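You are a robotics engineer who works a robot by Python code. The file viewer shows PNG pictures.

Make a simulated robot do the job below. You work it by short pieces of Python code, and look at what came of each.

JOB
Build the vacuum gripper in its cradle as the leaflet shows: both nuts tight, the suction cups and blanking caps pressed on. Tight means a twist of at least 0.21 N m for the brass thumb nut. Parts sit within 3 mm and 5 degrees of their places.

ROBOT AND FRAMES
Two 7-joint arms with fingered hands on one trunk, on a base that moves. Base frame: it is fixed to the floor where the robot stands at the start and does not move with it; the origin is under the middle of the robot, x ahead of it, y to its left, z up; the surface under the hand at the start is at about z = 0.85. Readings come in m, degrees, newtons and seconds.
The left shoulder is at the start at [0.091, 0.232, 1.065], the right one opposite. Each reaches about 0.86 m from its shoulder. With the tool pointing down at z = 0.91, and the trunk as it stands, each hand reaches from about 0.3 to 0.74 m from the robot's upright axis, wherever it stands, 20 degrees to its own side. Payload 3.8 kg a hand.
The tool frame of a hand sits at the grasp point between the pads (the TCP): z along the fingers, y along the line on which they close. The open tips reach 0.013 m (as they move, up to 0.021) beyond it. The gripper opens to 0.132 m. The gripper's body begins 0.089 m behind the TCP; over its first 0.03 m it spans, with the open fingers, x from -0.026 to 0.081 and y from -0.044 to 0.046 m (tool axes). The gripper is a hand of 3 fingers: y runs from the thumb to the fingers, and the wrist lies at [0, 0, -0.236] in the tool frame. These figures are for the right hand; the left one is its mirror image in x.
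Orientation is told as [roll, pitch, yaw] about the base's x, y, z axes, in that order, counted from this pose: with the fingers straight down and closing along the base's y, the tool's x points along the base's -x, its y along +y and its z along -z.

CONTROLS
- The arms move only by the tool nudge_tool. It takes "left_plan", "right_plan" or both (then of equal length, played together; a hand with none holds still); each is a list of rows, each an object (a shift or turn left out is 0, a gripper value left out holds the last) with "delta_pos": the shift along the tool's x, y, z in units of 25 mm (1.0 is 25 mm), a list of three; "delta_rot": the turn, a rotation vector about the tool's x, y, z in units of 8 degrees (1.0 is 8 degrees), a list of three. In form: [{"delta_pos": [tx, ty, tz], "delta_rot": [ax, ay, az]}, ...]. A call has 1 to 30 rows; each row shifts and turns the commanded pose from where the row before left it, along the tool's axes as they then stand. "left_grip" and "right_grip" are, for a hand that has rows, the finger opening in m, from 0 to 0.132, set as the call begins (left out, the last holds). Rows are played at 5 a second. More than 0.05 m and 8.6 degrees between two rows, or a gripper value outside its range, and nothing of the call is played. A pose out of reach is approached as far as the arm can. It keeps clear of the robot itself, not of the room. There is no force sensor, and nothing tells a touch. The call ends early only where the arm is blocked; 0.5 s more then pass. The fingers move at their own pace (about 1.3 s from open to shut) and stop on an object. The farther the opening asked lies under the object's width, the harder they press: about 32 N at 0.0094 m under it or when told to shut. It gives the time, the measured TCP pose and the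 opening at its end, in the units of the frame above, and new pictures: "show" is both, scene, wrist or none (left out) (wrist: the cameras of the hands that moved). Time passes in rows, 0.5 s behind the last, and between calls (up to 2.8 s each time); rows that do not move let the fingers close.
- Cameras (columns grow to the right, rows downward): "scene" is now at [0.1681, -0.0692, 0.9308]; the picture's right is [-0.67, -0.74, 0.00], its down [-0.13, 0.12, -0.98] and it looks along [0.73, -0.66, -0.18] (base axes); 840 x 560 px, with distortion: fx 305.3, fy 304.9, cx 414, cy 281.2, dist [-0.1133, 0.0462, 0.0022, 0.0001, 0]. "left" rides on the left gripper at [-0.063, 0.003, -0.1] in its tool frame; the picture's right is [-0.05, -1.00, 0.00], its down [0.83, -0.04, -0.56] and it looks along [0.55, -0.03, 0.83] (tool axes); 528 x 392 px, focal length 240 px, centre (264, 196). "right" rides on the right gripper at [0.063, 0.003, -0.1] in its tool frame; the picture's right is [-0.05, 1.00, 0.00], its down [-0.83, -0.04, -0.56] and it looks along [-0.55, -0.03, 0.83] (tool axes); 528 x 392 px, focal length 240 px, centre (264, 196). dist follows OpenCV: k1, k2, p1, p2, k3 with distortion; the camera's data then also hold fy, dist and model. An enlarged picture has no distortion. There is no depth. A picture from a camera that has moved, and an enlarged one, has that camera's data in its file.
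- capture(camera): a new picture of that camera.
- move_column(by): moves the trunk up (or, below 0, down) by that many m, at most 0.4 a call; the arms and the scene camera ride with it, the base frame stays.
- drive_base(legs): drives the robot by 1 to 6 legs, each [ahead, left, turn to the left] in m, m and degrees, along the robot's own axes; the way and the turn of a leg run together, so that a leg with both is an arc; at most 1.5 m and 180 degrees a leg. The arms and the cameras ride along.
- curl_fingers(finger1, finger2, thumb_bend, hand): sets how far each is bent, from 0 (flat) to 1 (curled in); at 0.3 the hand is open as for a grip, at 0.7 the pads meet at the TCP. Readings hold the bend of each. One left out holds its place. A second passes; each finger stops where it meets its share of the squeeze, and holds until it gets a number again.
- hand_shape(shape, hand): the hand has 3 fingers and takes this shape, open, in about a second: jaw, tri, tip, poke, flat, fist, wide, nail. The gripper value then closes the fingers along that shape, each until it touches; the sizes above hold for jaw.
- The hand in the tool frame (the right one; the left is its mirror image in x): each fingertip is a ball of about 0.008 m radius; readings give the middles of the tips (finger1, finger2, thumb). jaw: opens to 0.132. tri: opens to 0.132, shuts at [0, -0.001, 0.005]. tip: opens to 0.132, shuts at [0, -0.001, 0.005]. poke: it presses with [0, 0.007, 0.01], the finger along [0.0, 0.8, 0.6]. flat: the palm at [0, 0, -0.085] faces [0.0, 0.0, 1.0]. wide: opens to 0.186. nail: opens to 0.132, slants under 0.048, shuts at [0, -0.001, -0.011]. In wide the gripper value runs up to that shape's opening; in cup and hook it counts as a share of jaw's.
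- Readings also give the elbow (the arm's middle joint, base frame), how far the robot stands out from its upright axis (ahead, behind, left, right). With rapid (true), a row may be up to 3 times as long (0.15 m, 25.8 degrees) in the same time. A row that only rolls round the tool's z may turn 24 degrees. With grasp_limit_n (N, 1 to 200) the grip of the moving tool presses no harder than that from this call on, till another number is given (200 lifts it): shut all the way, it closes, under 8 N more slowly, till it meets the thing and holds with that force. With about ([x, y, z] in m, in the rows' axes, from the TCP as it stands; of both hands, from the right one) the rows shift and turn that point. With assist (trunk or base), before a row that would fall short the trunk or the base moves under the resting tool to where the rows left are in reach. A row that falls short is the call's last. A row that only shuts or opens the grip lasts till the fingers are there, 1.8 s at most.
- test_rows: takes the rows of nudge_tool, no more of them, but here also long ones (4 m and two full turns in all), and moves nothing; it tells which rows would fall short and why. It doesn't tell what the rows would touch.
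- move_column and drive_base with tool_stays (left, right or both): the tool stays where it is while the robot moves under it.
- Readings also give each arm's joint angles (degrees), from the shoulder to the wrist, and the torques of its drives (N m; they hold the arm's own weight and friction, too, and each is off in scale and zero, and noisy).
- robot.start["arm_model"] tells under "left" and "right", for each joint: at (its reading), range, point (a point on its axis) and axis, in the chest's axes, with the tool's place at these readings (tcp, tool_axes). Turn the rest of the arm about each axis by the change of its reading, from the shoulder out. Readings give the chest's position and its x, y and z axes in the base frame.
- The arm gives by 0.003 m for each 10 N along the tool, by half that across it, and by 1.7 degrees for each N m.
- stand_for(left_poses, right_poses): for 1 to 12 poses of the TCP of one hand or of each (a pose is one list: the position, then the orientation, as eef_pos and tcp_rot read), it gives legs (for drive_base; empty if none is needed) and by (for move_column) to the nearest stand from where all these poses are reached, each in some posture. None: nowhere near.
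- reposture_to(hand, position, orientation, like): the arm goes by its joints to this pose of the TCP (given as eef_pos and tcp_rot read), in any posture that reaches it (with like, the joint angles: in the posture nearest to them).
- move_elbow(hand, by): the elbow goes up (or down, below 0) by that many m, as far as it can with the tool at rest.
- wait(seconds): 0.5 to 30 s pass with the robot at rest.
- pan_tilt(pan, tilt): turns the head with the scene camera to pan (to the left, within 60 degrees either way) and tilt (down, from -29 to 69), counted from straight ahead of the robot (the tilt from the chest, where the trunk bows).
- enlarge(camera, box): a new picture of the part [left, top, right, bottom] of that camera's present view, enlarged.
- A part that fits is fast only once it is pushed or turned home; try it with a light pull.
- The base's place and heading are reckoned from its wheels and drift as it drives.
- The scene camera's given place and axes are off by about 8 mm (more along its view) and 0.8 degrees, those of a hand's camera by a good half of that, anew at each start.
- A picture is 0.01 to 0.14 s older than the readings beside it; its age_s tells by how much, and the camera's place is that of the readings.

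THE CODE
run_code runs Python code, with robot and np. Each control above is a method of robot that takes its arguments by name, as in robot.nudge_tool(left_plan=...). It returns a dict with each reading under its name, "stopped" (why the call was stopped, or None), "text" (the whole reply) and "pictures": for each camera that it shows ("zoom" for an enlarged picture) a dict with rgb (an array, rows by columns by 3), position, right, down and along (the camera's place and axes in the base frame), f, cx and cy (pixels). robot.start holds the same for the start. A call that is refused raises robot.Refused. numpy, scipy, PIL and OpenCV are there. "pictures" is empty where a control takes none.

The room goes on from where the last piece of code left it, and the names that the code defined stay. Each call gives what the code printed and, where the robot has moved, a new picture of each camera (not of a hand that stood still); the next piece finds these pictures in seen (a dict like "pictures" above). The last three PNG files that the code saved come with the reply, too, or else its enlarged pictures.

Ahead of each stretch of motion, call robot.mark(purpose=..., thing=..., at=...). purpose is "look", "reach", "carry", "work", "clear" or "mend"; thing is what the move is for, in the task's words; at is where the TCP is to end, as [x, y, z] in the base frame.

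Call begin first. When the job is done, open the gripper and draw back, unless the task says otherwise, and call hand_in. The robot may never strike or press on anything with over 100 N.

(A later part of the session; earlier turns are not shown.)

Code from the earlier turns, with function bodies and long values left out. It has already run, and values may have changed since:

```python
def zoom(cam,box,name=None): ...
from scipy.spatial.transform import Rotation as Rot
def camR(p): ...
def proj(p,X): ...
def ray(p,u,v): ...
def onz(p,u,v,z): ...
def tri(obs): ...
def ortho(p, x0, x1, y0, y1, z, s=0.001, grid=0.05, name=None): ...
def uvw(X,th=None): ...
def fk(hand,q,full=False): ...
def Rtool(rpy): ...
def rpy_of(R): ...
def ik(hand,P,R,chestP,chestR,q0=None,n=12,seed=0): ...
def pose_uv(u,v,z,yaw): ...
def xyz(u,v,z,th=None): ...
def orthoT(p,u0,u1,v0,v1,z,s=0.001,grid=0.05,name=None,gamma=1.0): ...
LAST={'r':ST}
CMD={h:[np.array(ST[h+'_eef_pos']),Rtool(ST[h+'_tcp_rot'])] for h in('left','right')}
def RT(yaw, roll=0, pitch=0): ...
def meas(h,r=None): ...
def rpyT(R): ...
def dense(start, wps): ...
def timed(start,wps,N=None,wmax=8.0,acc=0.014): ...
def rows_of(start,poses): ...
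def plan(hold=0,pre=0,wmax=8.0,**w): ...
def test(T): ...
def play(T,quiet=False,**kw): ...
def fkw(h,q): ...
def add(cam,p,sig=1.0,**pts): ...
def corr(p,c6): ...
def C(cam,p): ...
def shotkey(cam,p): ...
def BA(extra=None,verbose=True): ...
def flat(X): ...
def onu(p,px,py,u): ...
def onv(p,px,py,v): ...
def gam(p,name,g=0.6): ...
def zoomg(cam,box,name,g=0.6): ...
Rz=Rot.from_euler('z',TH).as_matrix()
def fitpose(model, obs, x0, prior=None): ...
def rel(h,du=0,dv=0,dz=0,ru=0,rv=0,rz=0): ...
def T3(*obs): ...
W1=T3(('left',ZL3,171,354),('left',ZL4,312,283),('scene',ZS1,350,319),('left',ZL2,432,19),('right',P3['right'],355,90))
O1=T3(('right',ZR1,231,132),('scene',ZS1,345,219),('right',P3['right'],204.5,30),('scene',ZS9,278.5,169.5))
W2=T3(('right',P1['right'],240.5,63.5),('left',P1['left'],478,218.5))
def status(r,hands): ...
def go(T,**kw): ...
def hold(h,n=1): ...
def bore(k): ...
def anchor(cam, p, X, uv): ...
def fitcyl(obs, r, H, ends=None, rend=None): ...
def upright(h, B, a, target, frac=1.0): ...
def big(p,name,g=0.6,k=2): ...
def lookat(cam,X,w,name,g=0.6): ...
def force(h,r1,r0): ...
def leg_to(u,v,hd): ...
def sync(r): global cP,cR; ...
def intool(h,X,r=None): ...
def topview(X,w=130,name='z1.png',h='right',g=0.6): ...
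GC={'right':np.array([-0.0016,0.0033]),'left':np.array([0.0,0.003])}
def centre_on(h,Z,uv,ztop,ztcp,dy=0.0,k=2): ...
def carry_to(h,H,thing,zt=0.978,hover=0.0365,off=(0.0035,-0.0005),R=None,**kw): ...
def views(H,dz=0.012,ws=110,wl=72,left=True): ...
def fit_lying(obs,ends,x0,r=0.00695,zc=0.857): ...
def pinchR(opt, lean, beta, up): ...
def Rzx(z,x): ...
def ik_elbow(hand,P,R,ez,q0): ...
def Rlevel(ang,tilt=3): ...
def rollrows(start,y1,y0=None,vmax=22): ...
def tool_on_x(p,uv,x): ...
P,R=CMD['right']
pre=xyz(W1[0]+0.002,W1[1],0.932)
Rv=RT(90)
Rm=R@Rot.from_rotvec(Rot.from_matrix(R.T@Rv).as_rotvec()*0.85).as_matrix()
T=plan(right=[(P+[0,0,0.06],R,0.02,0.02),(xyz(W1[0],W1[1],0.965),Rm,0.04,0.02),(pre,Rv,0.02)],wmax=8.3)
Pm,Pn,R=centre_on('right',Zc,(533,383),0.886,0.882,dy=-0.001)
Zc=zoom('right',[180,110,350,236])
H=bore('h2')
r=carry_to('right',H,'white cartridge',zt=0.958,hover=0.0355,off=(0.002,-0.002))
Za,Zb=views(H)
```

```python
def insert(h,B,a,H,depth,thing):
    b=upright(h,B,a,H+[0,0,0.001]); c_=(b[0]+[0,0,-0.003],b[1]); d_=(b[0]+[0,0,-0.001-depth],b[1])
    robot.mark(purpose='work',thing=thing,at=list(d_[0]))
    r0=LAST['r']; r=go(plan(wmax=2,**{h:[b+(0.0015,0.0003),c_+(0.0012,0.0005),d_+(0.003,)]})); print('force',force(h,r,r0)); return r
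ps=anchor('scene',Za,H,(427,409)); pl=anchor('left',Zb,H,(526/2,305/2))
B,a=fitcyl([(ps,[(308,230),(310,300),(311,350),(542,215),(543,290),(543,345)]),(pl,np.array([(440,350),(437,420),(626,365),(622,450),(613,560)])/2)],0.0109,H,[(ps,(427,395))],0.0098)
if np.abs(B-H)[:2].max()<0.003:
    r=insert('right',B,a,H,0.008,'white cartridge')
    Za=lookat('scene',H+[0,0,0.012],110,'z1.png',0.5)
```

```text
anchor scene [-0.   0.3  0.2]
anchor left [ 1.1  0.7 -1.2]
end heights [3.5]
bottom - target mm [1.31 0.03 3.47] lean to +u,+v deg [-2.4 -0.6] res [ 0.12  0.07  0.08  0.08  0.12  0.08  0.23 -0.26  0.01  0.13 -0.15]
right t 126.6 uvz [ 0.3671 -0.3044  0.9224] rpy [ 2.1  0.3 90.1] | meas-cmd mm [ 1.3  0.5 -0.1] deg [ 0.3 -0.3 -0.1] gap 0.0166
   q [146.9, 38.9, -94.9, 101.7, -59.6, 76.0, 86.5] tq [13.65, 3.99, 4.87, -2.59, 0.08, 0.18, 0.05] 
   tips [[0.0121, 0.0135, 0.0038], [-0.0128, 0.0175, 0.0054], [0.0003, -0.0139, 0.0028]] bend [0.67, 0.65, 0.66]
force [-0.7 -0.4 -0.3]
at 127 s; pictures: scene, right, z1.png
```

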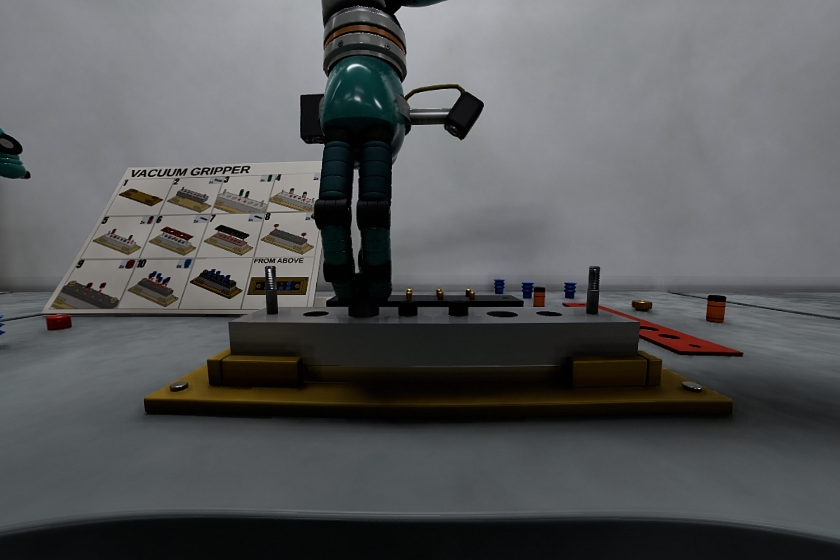

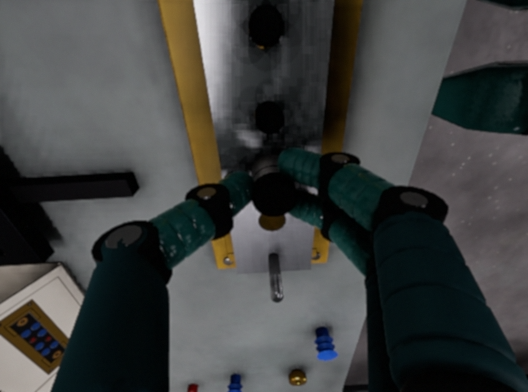

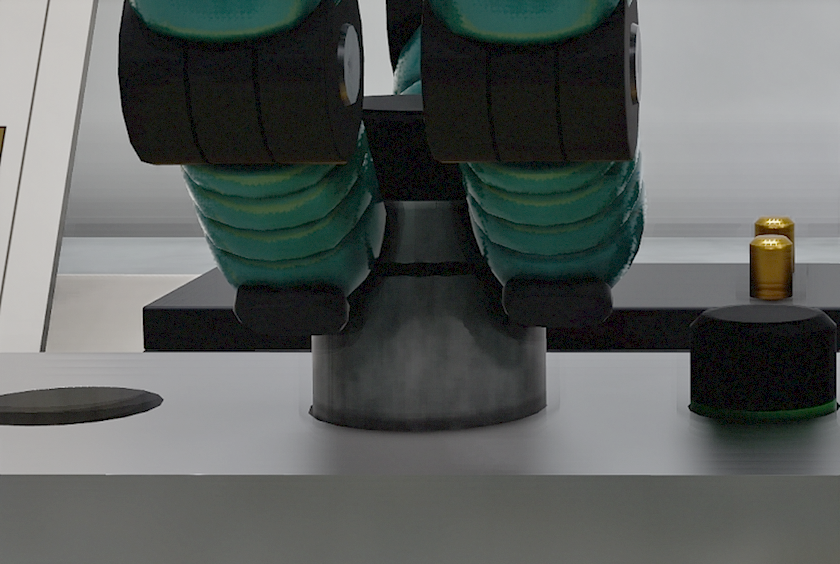

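```python
def to_next(h,X,thing,zt=0.962,zh=0.932,yaw=90,grip=0.04,off=(0.002,0),pre=2,chk=None,**kw):
    P=uvw(CMD[h][0]); tg=xyz(X[0]+off[0],X[1]+off[1],zh)
    robot.mark(purpose='reach',thing=thing,at=list(tg))
    T=plan(pre=pre,**{h:[(xyz(P[0],P[1],zt),CMD[h][1],0.02,0.02),(xyz(X[0]+off[0],X[1]+off[1],zt),RT(yaw),0.045,0.025),(tg,RT(yaw),0.02)]})
    if chk:
        poses=T[h]+chk; print(robot.test_rows(**{h+'_plan':rows_of(CMD[h],[T[h][i] for i in range(1,len(T[h]),2)]+chk)})['text'].split('\n')[0])
    return T
W2[:]=[0.3789,-0.7246,0.886]
T=to_next('right',W2,'white cartridge',chk=[(xyz(0.381,-0.7246,0.882),RT(90)),(xyz(0.381,-0.7246,0.975),RT(90)),(xyz(0.366,-0.40,0.975),RT(90)),(xyz(0.366,-0.40,0.92),RT(90))])
r=go(T,right_grip=0.04,grasp_limit_n=200)
Zc=topview(W2); print(2*proj(C('right',Zc),xyz(*W2)),uvw(r['right_elbow']))
```

```text
every row is in reach
right t 131.1 uvz [ 0.383  -0.727   0.9311] rpy [ 0.  -0.1 90.2] | meas-cmd mm [ 2.1 -2.4 -0.9] deg [-0.  -0.1 -0.2] gap 0.0397
   q [135.4, 106.9, -95.6, 117.2, -72.2, 91.4, 37.4] tq [6.58, -1.39, 5.44, -1.94, -0.07, 0.15, -0.01] 
   tips [[0.0118, 0.0286, 0.0068], [-0.0118, 0.0277, 0.005], [-0.0001, -0.0289, 0.0034]] bend [0.58, 0.58, 0.58]
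[529.9286 391.1786] [ 0.1295 -0.8876  1.1519]
at 131 s; pictures: scene, right, z1.png
```

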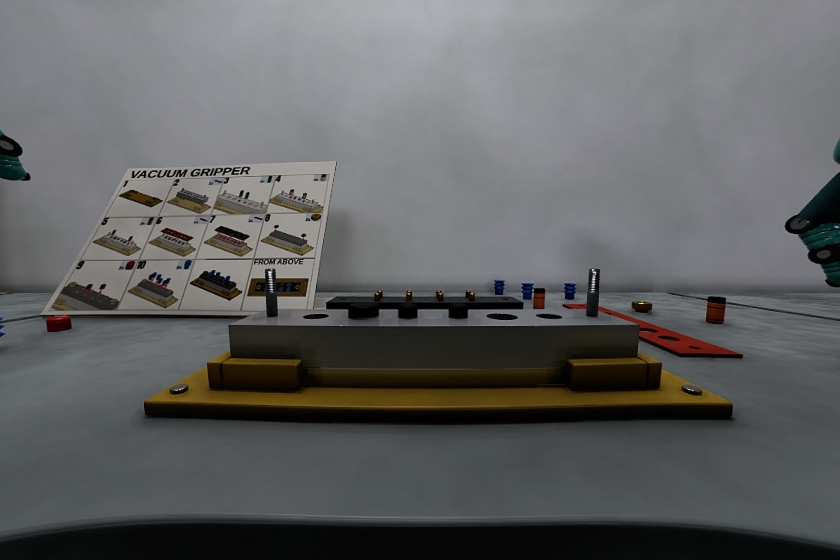

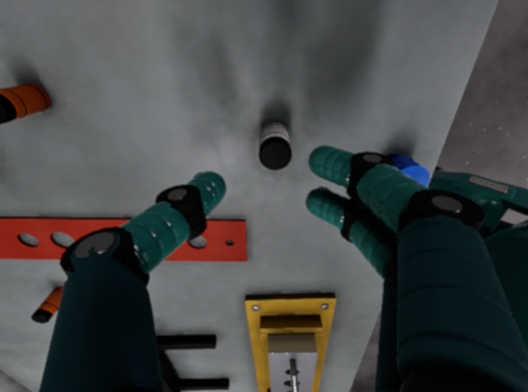

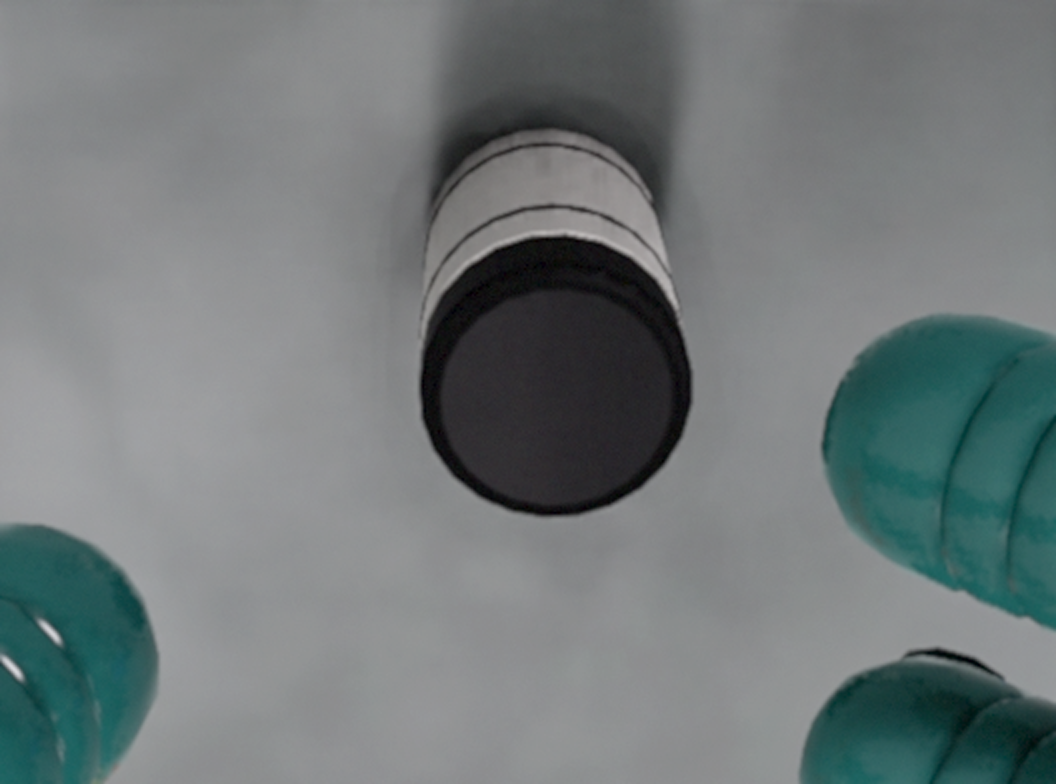

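```python
def pick(h,Z,uv,ztop,ztcp,thing,gopen,gclose,lim=15,dy=0,lift=0.015):
    Pm,Pn,R=centre_on(h,Z,uv,ztop,ztcp,dy=dy)
    robot.mark(purpose='reach',thing=thing,at=list(Pn))
    r=go(plan(**{h:[(Pm,R,0.012,0.005),(Pn,R,0.01)]}),**{h+'_grip':gopen},quiet=True)
    Zp=zoom(h,[180,110,350,236]); big(Zp,'z2.png')
    r=play(hold(h),**{h+'_grip':gclose},grasp_limit_n=lim,quiet=True)
    robot.mark(purpose='carry',thing=thing,at=list(Pn+[0,0,lift]))
    r=go(plan(**{h:[(Pn+[0,0,lift],R,0.01)]}))
    Z=zoom(h,[180,110,350,236]); big(Z,'z1.png'); return r,Z
GC['right']=np.array([-0.001,0.0033])
r,Zh=pick('right',Zc,(556,398),0.886,0.882,'white cartridge',0.032,0.012,dy=-0.001)
```

```text
part [ 0.3768 -0.7239  0.886 ] shift [-3.8  2.   0. ]
right t 135.1 uvz [ 0.3788 -0.7225  0.8976] rpy [ 0.  -0.1 90.2] | meas-cmd mm [1.8 0.1 0.6] deg [-0.  -0.1 -0.2] gap 0.0156
   q [130.6, 107.3, -96.4, 120.3, -74.9, 86.0, 38.7] tq [7.18, -0.63, 5.51, -1.74, -0.04, 0.15, 0.03] 
   tips [[0.0119, 0.0158, 0.0042], [-0.0122, 0.0124, 0.0038], [0.0002, -0.015, 0.0031]] bend [0.65, 0.67, 0.66]
at 135 s; pictures: scene, right, z2.png, z1.png
```

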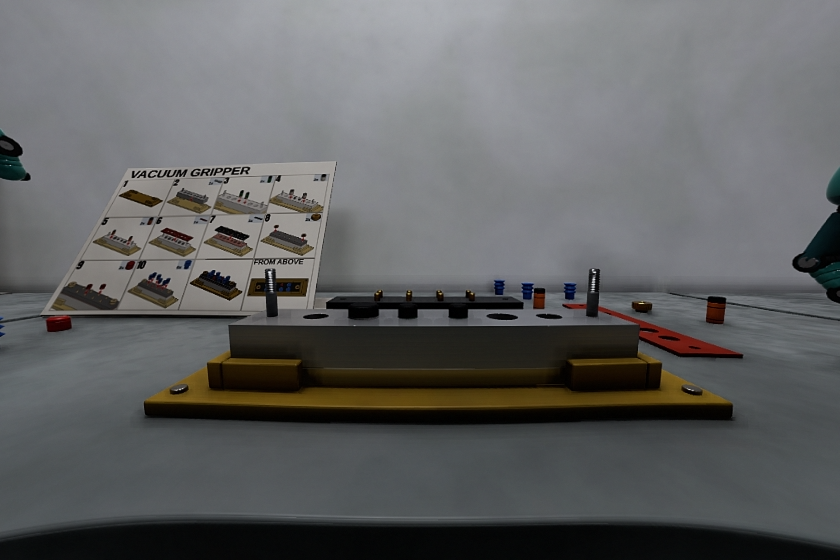

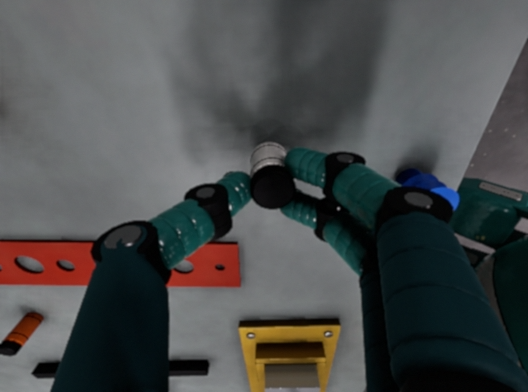

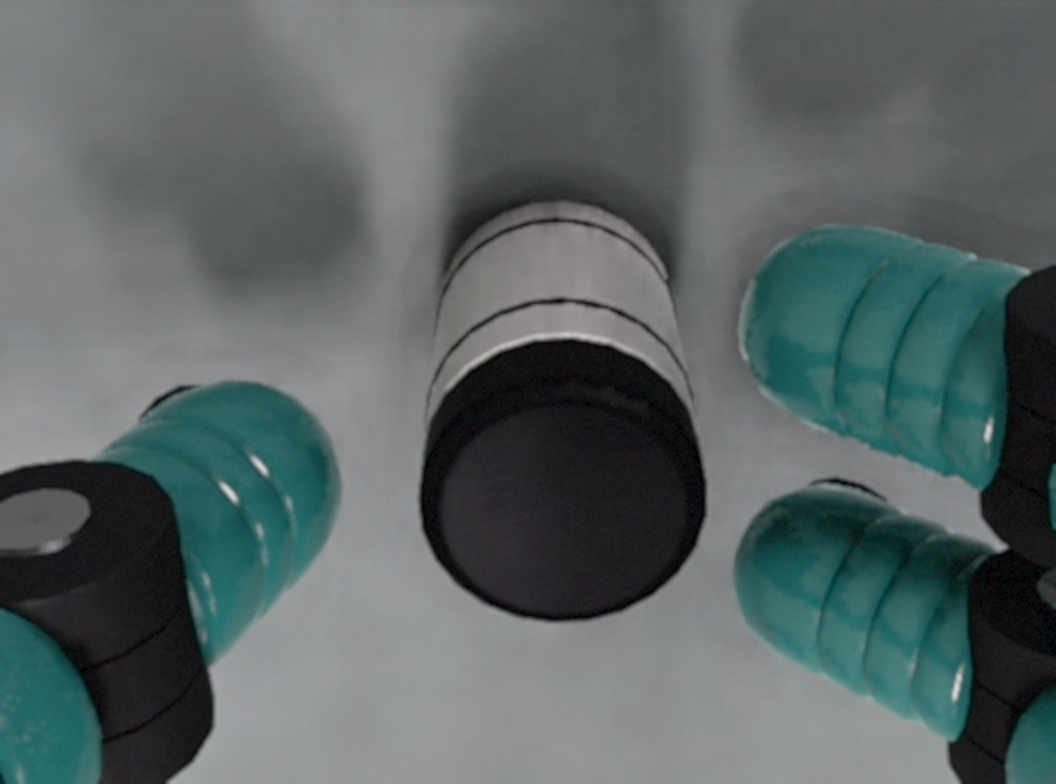

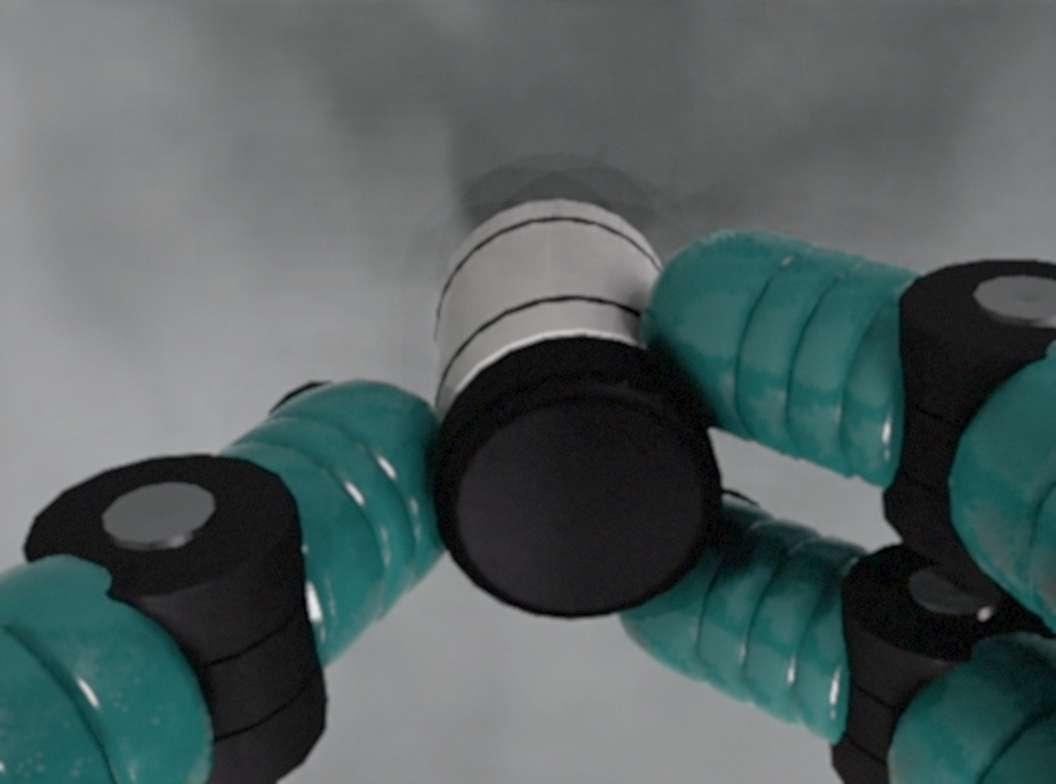

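```python
H=bore('h5')
r=carry_to('right',H,'white cartridge',zt=0.978,hover=0.0355,off=(0.001,0.0015))
Za,Zb=views(H)
```

```text
right t 138.8 uvz [ 0.3635 -0.4026  0.9356] rpy [ 0.1 -0.1 90.2] | meas-cmd mm [-1.2 -0.9  1.6] deg [-0.1 -0.1 -0.2] gap 0.0156
   q [141.2, 57.1, -88.9, 116.8, -65.6, 80.9, 86.5] tq [12.46, 2.33, 5.1, -2.9, -0.14, 0.15, 0.01] 
   tips [[0.0119, 0.0158, 0.0042], [-0.0122, 0.0124, 0.0038], [0.0002, -0.015, 0.0031]] bend [0.65, 0.67, 0.66]
at 139 s; pictures: scene, right, z1.png, z2.png
```

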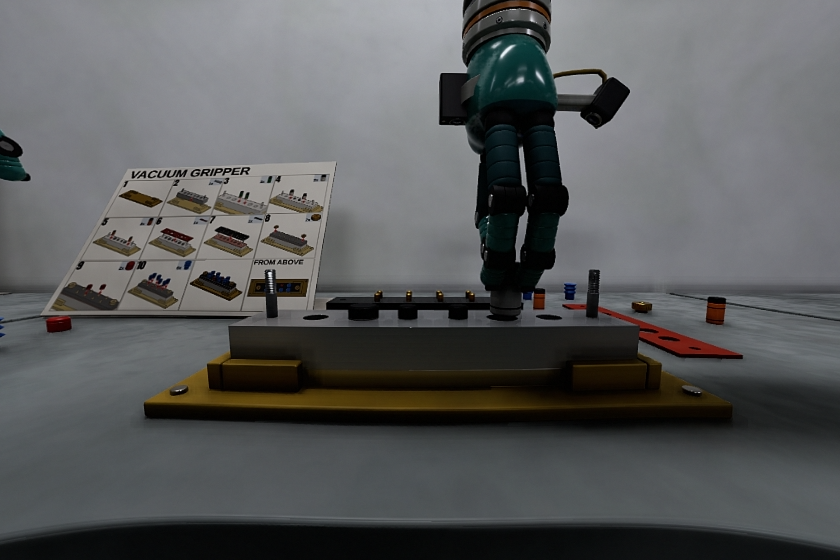

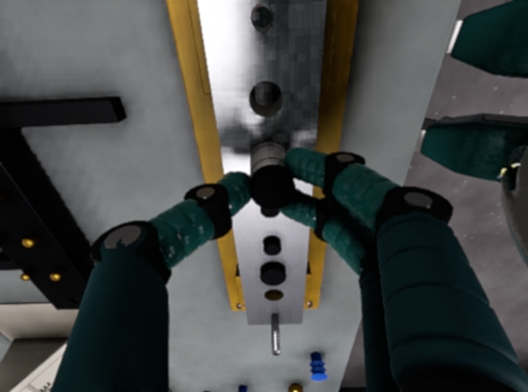

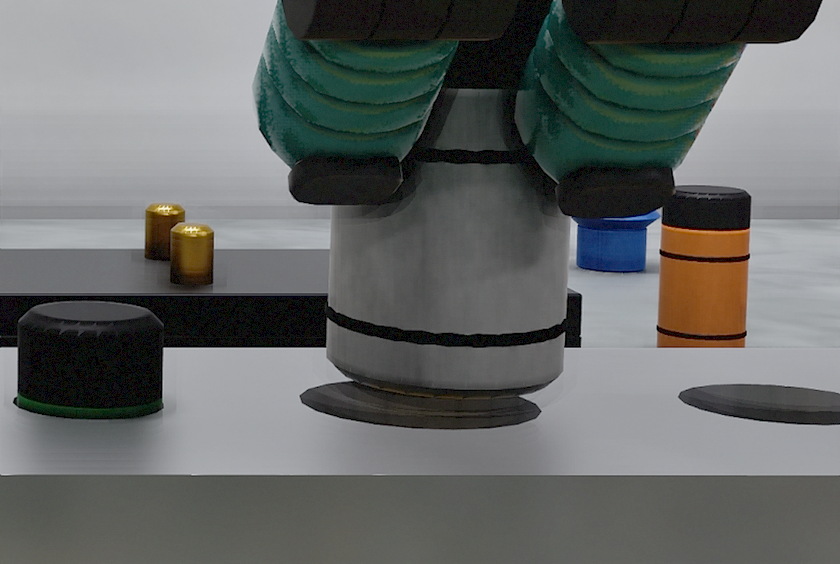

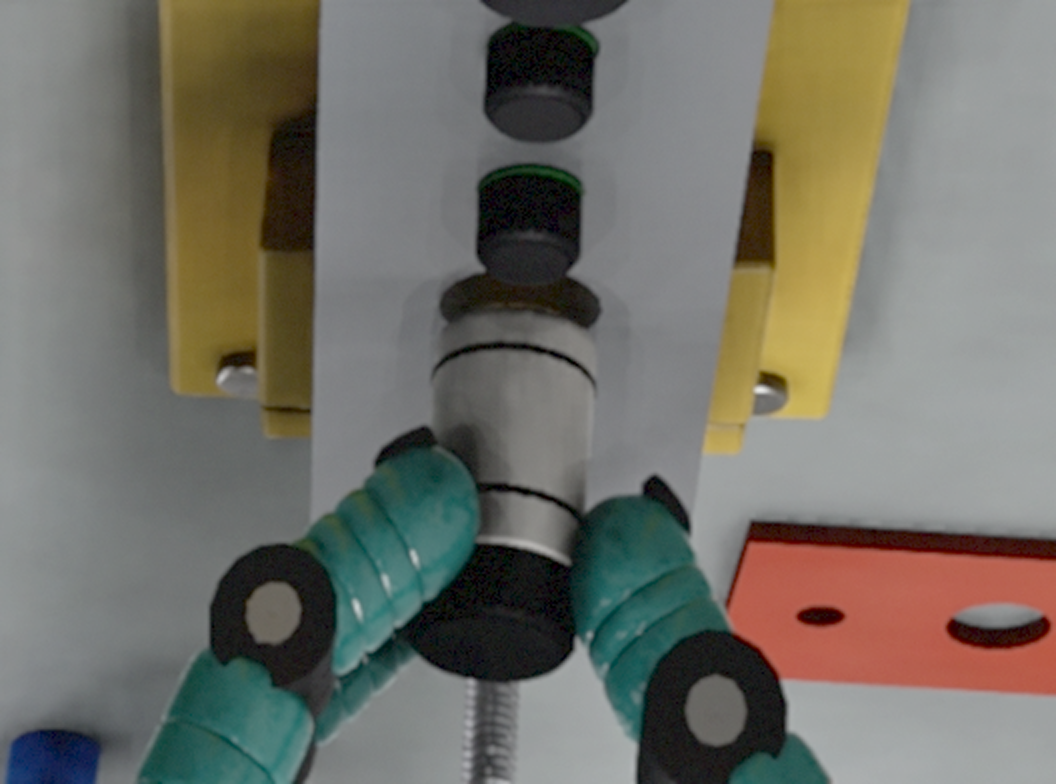

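```python
ps=anchor('scene',Za,H,(420.5,405)); pl=anchor('left',Zb,H,(520.5/2,308/2))
B,a=fitcyl([(ps,[(331,215),(329,290),(327,350),(570,225),(567,300),(564,360)]),(pl,np.array([(436,355),(433,410),(597,365),(591,440),(584,500)])/2)],0.0109,H,[(ps,(445,398))],0.0098)
if np.abs(B-H)[:2].max()<0.004:
    r=insert('right',B,a,H,0.008,'white cartridge')
    Za=lookat('scene',H+[0,0,0.012],110,'z1.png',0.5)
```

```text
anchor scene [0.3 0.9 0.1]
anchor left [ 1.2  0.7 -1.6]
end heights [3.4]
bottom - target mm [ 0.09 -2.13  3.38] lean to +u,+v deg [-3.8  0.6] res [ 0.06  0.05  0.07  0.04  0.08  0.06  0.14 -0.39 -0.07  0.03 -0.19]
right t 141.3 uvz [ 0.3672 -0.4014  0.922 ] rpy [ 3.8 -0.5 90.1] | meas-cmd mm [ 0.3 -1.5 -0.5] deg [ 0.   0.1 -0.1] gap 0.0157
   q [138.6, 56.1, -89.0, 113.8, -64.1, 81.0, 83.6] tq [13.38, 2.63, 5.53, -2.89, -0.45, -0.21, 0.04] 
   tips [[0.0119, 0.0158, 0.0042], [-0.0122, 0.0124, 0.0038], [0.0002, -0.015, 0.0031]] bend [0.65, 0.67, 0.66]
force [1.1 1.2 0.6]
at 141 s; pictures: scene, right, z1.png
```

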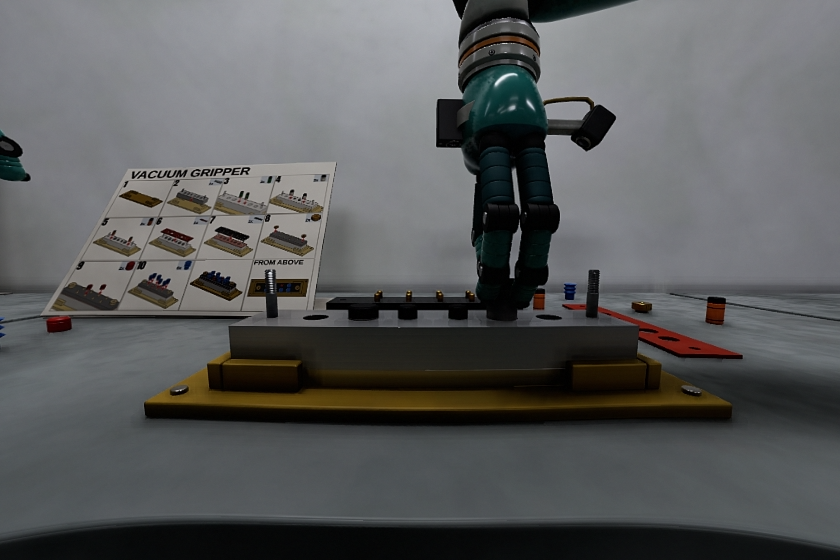

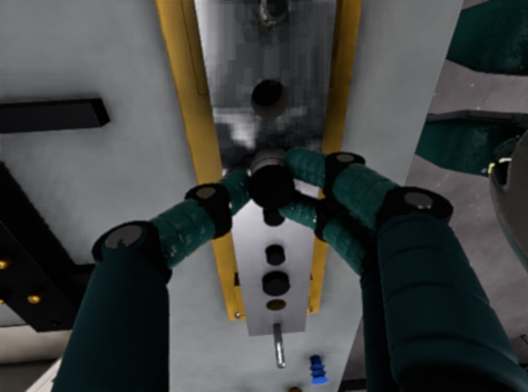

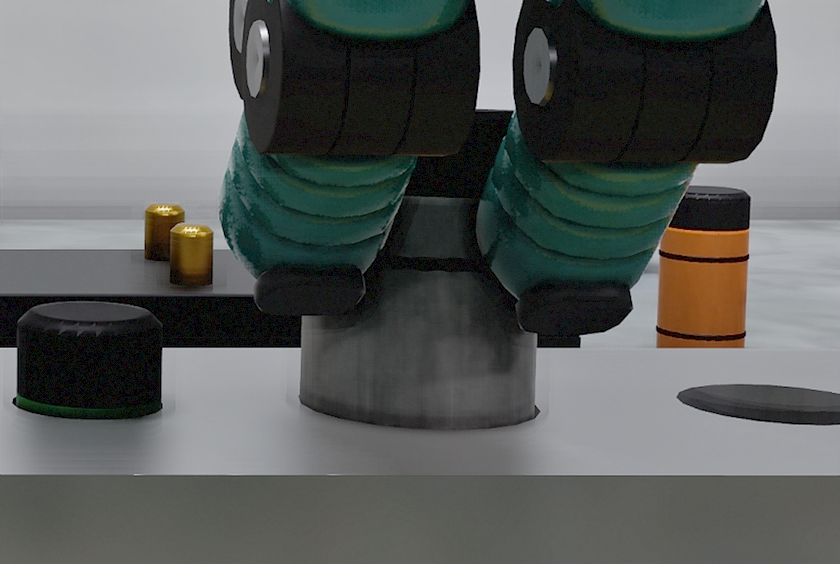

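```python
O1[:]=[0.6389,-0.5435,0.886]
T=to_next('right',O1,'orange cartridge',zt=0.955,zh=0.928,chk=[(xyz(0.641,-0.5435,0.882),RT(90)),(xyz(0.641,-0.5435,0.955),RT(90)),(xyz(0.366,-0.268,0.955),RT(90)),(xyz(0.366,-0.268,0.92),RT(90))])
r=go(T,right_grip=0.038,grasp_limit_n=200)
Zc=topview(O1); print(2*proj(C('right',Zc),xyz(*O1)),uvw(r['right_elbow']))
```

```text
every row is in reach
right t 145.3 uvz [ 0.6423 -0.5414  0.9284] rpy [ 0.2  0.1 90.2] | meas-cmd mm [1.4 2.1 0.4] deg [-0.2  0.1 -0.2] gap 0.0387
   q [128.9, 44.2, -91.5, 42.1, -72.1, 93.8, 24.9] tq [18.08, 4.58, 3.55, -1.57, -0.13, 0.05, 0.1] 
   tips [[0.0129, 0.0276, 0.0048], [-0.012, 0.0262, 0.0048], [0.0005, -0.0276, 0.0044]] bend [0.59, 0.59, 0.58]
[528.8786 391.968 ] [ 0.3633 -0.6419  1.1394]
at 145 s; pictures: scene, right, z1.png
```

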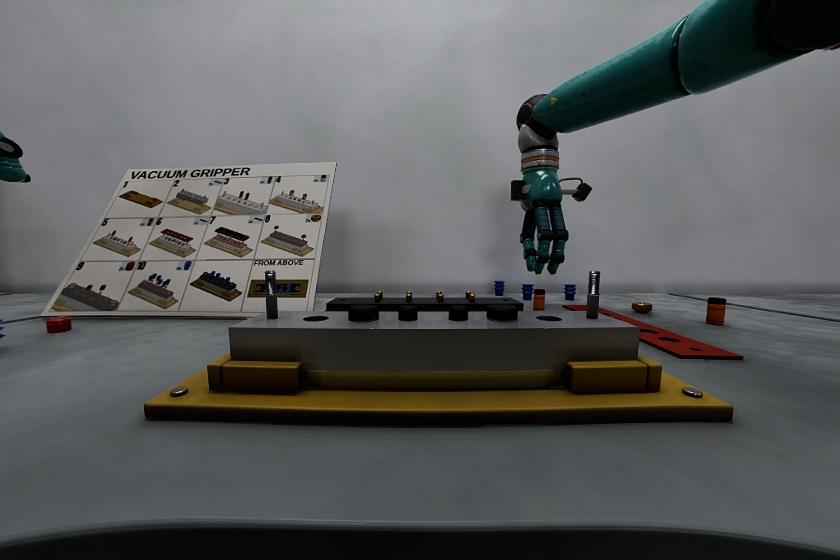

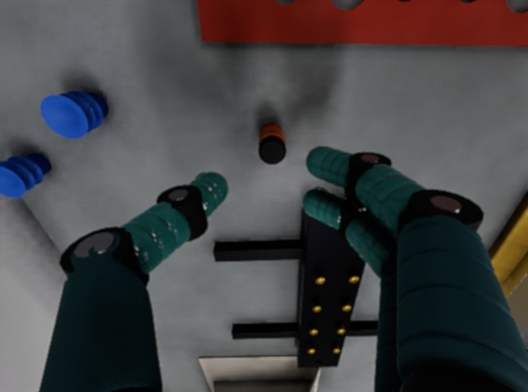

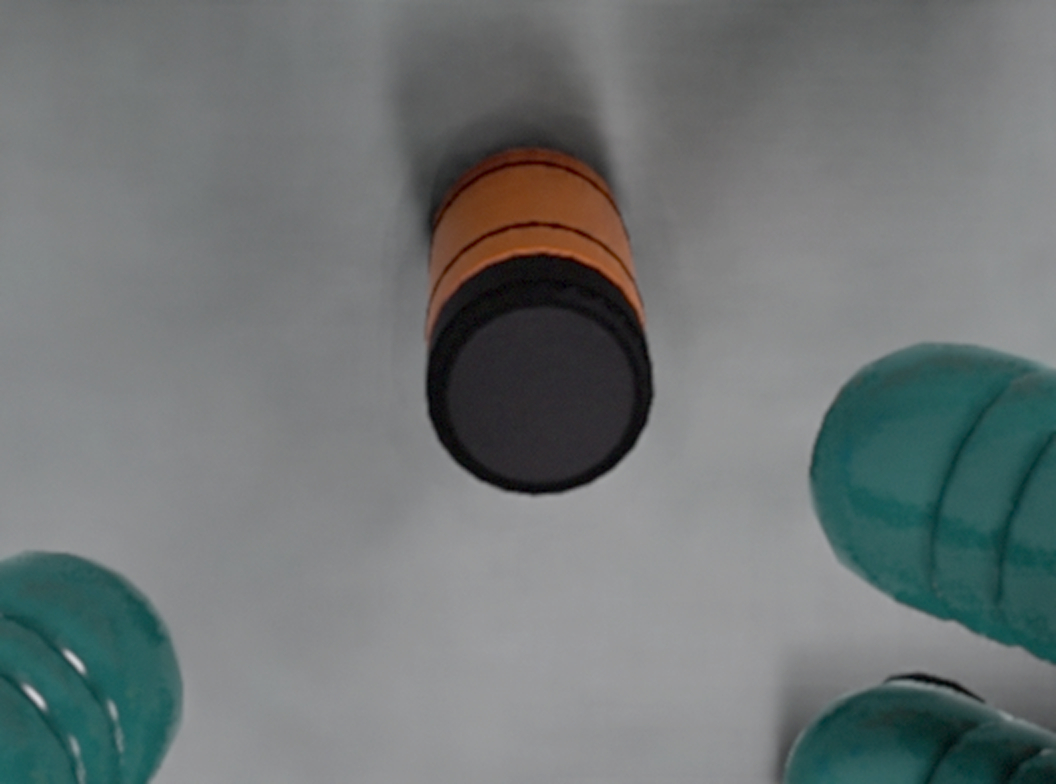

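```python
GC['right']=np.array([-0.0022,0.0035])
Pm,Pn,R=centre_on('right',Zc,(541,396),0.886,0.882)
robot.mark(purpose='reach',thing='orange cartridge',at=list(Pn))
r=go(plan(right=[(Pm,R,0.012,0.005),(Pn,R,0.01)]),right_grip=0.028)
Zp=zoom('right',[180,110,350,236]); big(Zp,'z2.png')
```

```text
part [ 0.638  -0.5431  0.886 ] shift [-0.7 -3.8  0. ]
right t 146.8 uvz [ 0.6423 -0.5473  0.8814] rpy [ 0.2  0.1 90.2] | meas-cmd mm [ 2.1 -0.  -0.6] deg [-0.2  0.1 -0.2] gap 0.0275
   q [124.8, 45.7, -91.7, 46.5, -73.1, 88.9, 26.6] tq [18.72, 4.87, 3.98, -1.4, -0.07, 0.05, 0.08] 
   tips [[0.0124, 0.0222, 0.0052], [-0.0122, 0.0214, 0.0053], [-0.0002, -0.0233, 0.004]] bend [0.62, 0.62, 0.62]
at 147 s; pictures: scene, right, z2.png
```

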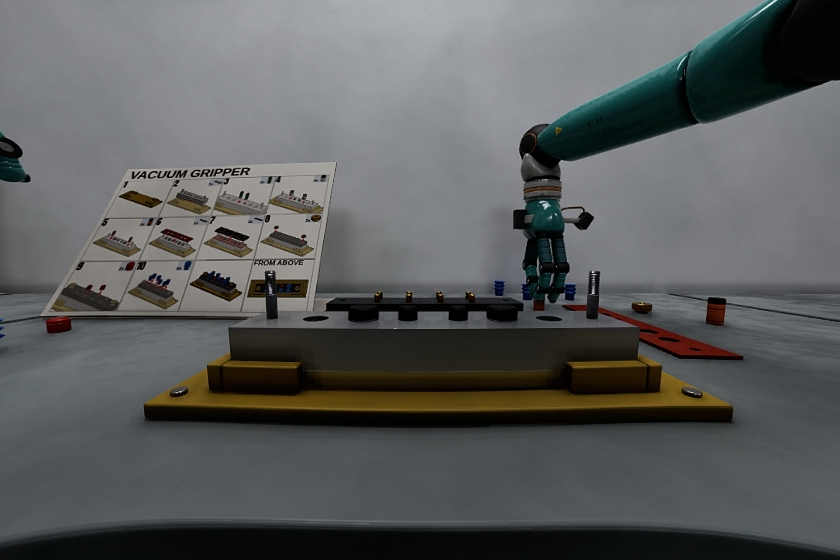

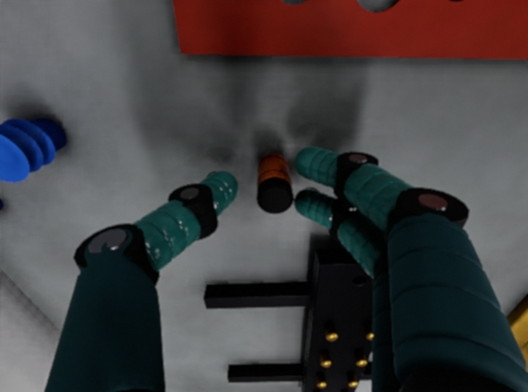

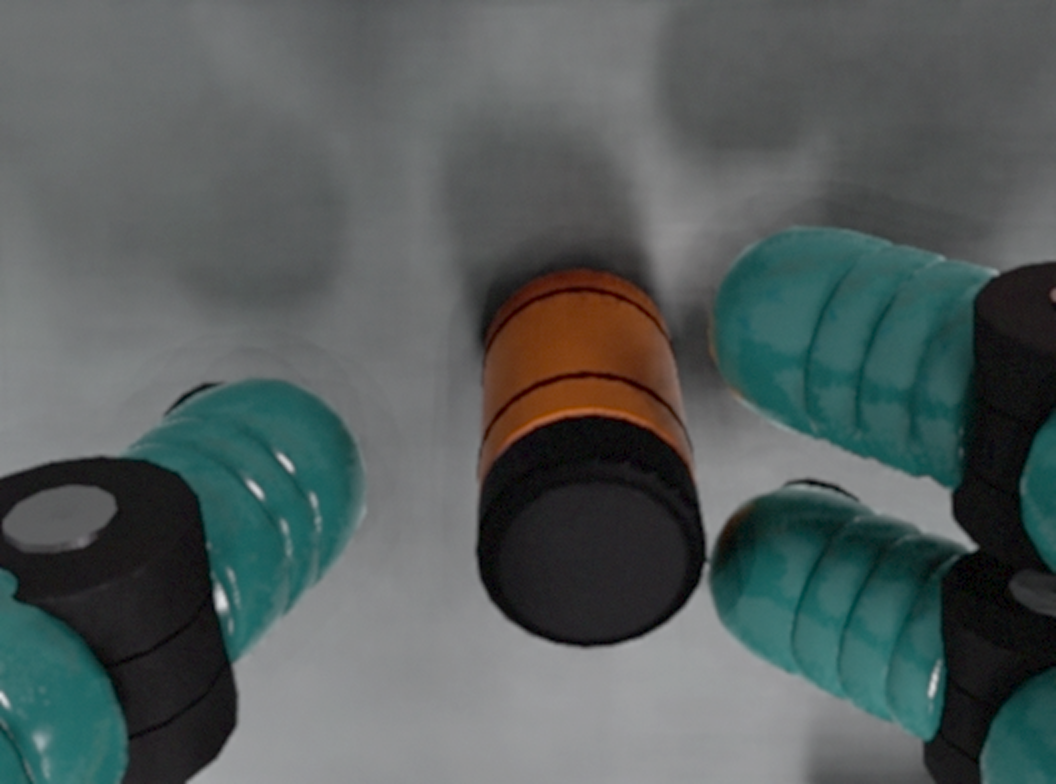

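```python
r=go(plan(right=[rel('right',-0.6,3.0,0.3)+(0.002,)]),quiet=True)
Zp=zoom('right',[180,110,350,236]); big(Zp,'z2.png')
r=play(hold('right'),right_grip=0.007,grasp_limit_n=15,quiet=True)
robot.mark(purpose='carry',thing='orange cartridge',at=list(CMD['right'][0]+[0,0,0.015]))
r=go(plan(right=[rel('right',0,0,15)+(0.01,)]))
Zh=zoom('right',[180,110,350,236]); big(Zh,'z1.png')
```

```text
right t 150.0 uvz [ 0.6405 -0.5443  0.8991] rpy [ 0.1  0.  90.2] | meas-cmd mm [ 0.9 -0.   1.8] deg [-0.1  0.  -0.2] gap 0.0122
   q [126.2, 45.2, -91.4, 45.3, -72.9, 90.6, 26.4] tq [18.83, 3.77, 4.03, -1.88, -0.01, 0.19, 0.01] 
   tips [[0.0129, 0.0122, 0.0052], [-0.0111, 0.0128, 0.005], [-0.0005, -0.0126, 0.0034]] bend [0.67, 0.67, 0.67]
at 150 s; pictures: scene, right, z2.png, z1.png
```

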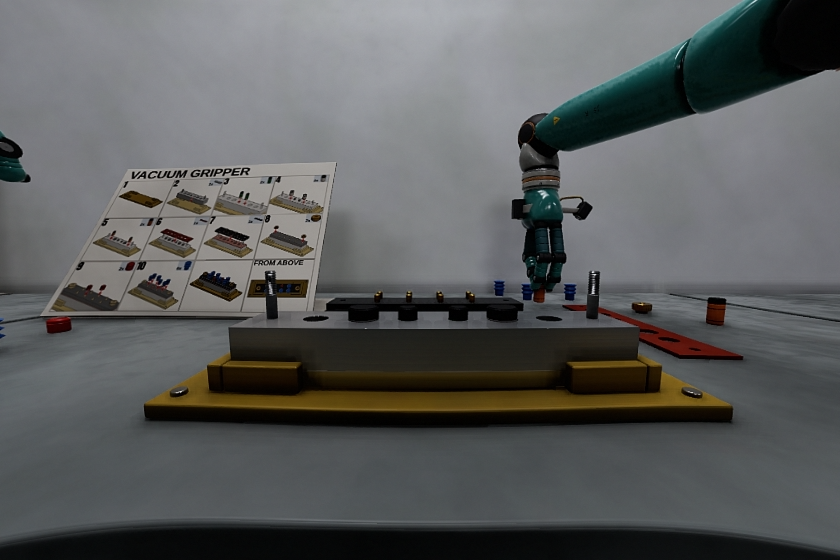

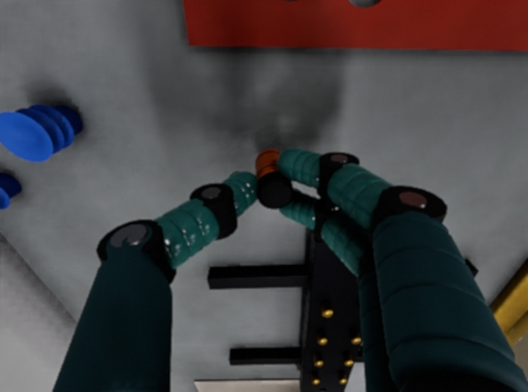

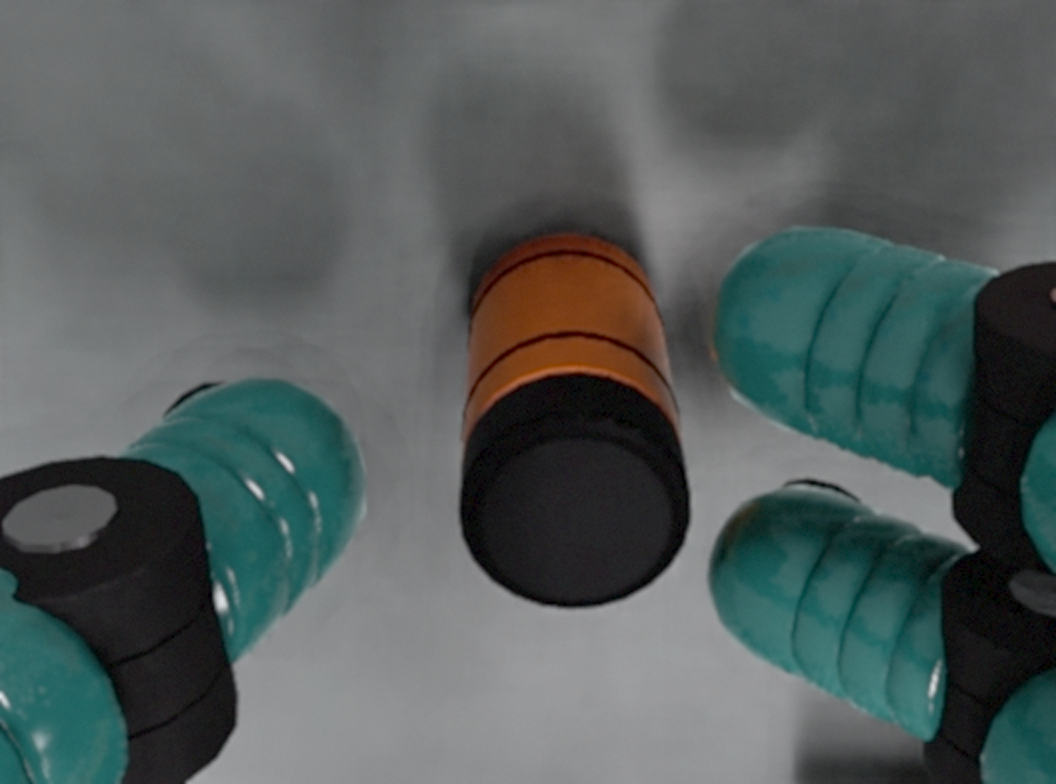

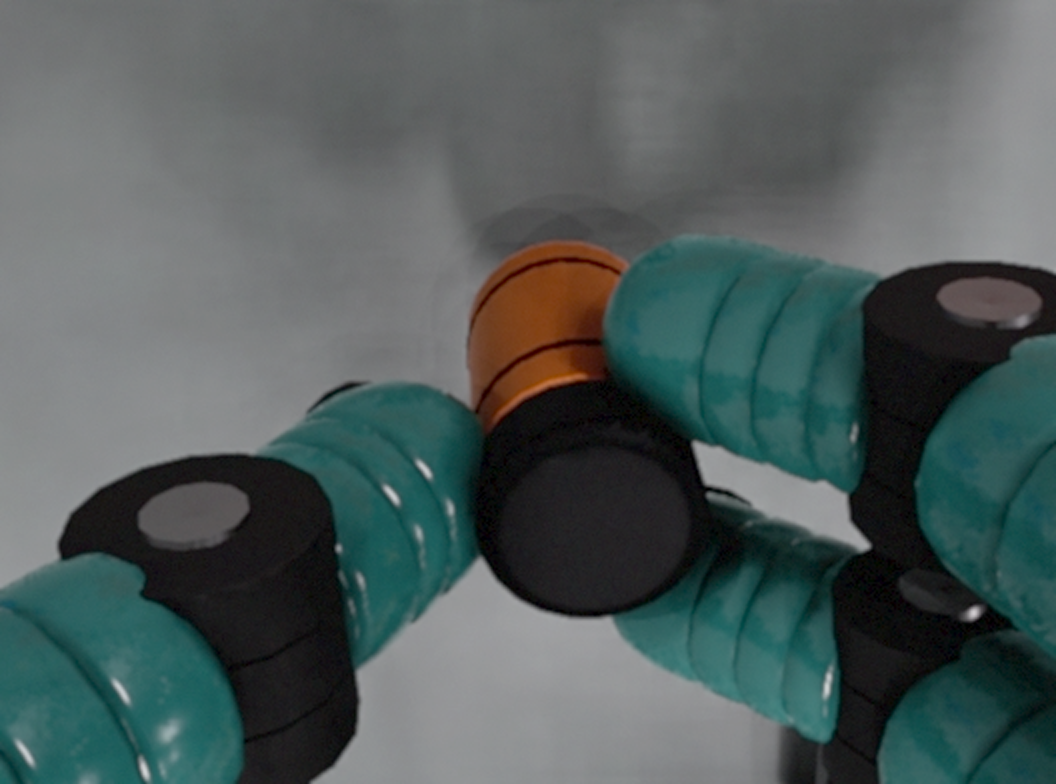

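```python
H=bore('h1'); RL=Rz@Rot.from_rotvec([0,np.radians(3),0]).as_matrix()@Rz.T@RT(90)
r=carry_to('right',H,'orange cartridge',zt=0.955,hover=0.0355,off=(0.003,0.0),R=RL)
Za,Zb=views(H)
```

```text
right t 153.5 uvz [ 0.3677 -0.2696  0.9336] rpy [ 2.8  0.  90.2] | meas-cmd mm [ 0.9 -1.4 -0.4] deg [ 0.2  0.  -0.2] gap 0.0111
   q [142.9, 33.1, -88.0, 94.3, -61.9, 81.7, 88.0] tq [14.53, 5.53, 5.55, -2.21, 0.06, 0.06, 0.1] 
   tips [[0.0129, 0.0122, 0.0052], [-0.0111, 0.0128, 0.005], [-0.0005, -0.0126, 0.0034]] bend [0.67, 0.67, 0.67]
at 153 s; pictures: scene, right, z1.png, z2.png
```

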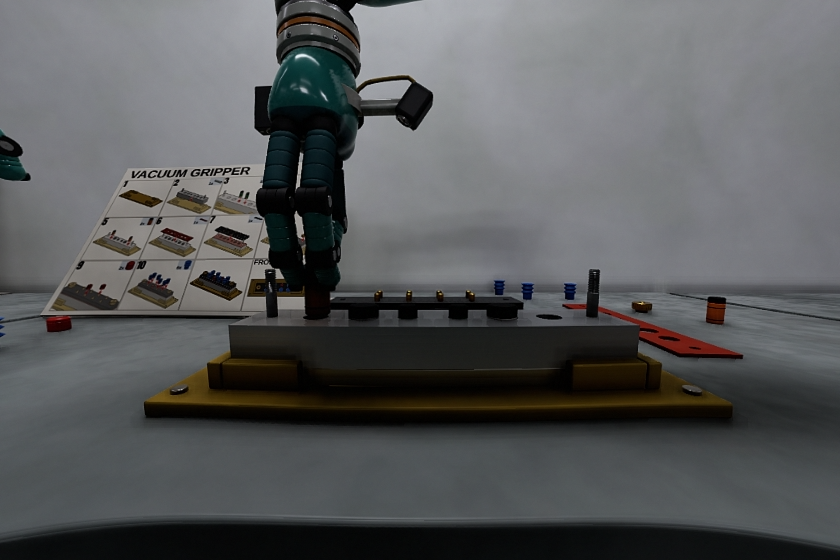

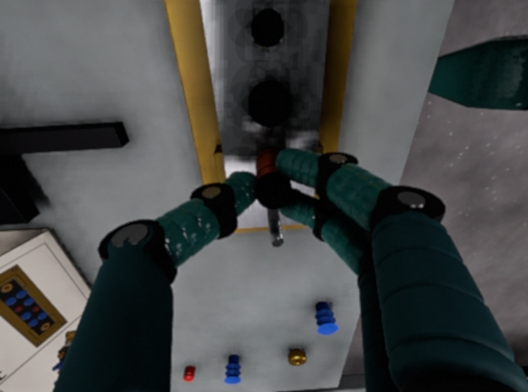

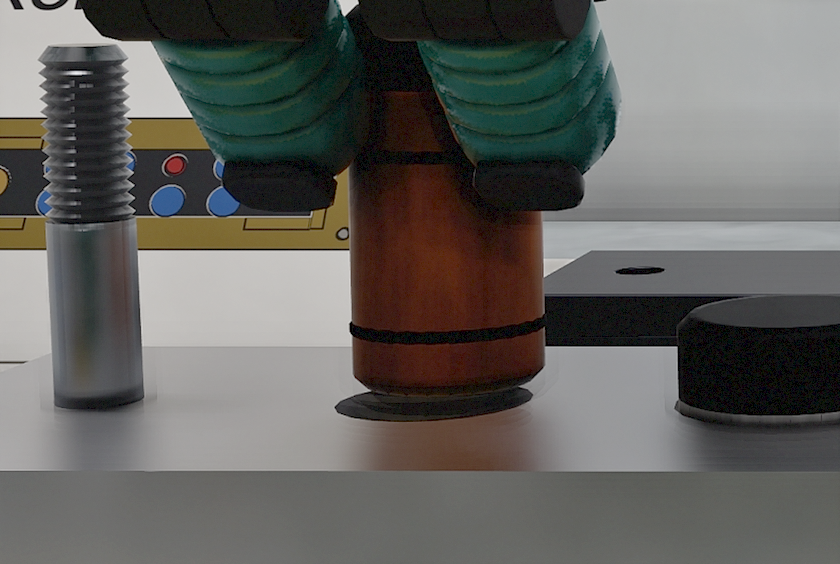

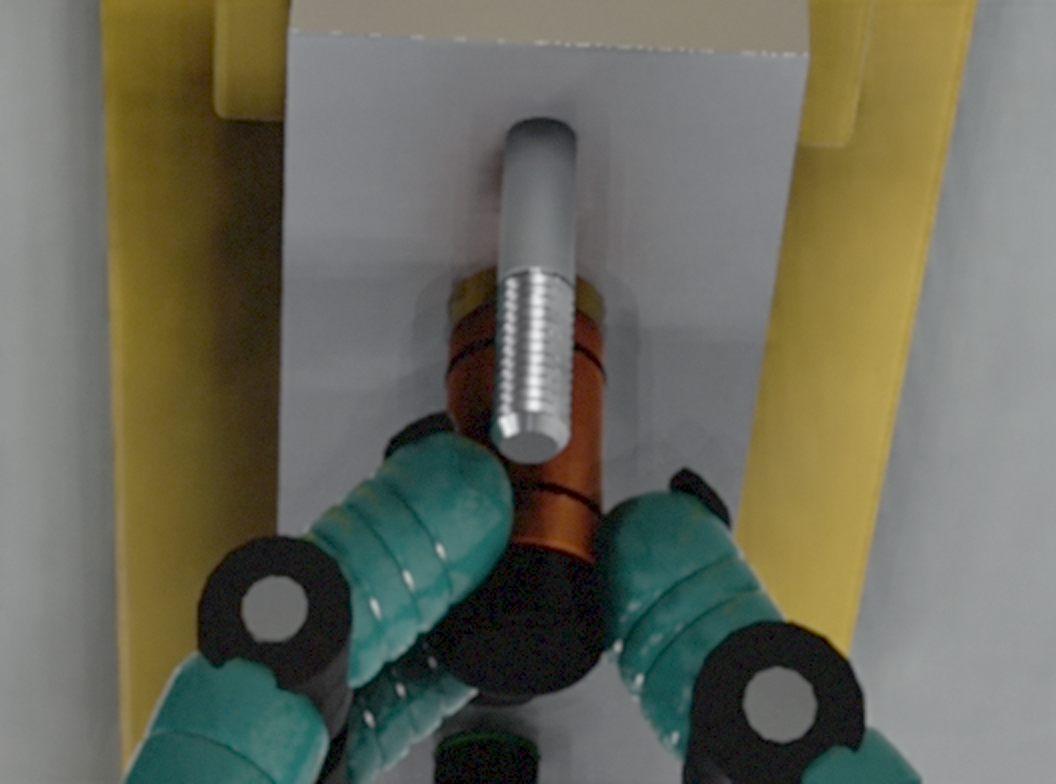

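```python
ps=anchor('scene',Za,H,(433.5,403.5)); pl=anchor('left',Zb,H,(527.5/2,304/2))
B,a=fitcyl([(ps,[(349,200),(351,290),(353,365),(542,220),(544,290),(545,360)]),(pl,np.array([(449,350),(446,400),(605,355),(603,440),(601,500)])/2)],0.0089,H,[(ps,(449,397))],0.0078)
if np.abs(B-H)[:2].max()<0.004:
    r=insert('right',B,a,H,0.008,'orange cartridge')
    Za=lookat('scene',H+[0,0,0.012],110,'z1.png',0.5)
```

```text
anchor scene [-0.1  0.2  0.1]
anchor left [ 0.9  0.7 -1.2]
end heights [2.3]
bottom - target mm [ 0.23 -1.7   2.28] lean to +u,+v deg [-0.3 -0.6] res [ 0.04  0.09  0.1   0.04  0.11  0.07  0.03  0.01  0.03  0.04 -0.02]
right t 155.2 uvz [ 0.3682 -0.2662  0.9229] rpy [ 3.4  0.6 90.2] | meas-cmd mm [ 1.5 -0.  -0.8] deg [-0.1 -0.  -0.2] gap 0.0112
   q [142.1, 32.0, -88.5, 93.7, -62.3, 81.4, 88.0] tq [14.53, 4.61, 5.44, -2.16, 0.01, -0.02, 0.08] 
   tips [[0.0124, 0.0131, 0.0043], [-0.0111, 0.0128, 0.005], [-0.0005, -0.0126, 0.0034]] bend [0.67, 0.67, 0.67]
force [-0.   0.5 -0.9]
at 155 s; pictures: scene, right, z1.png
```

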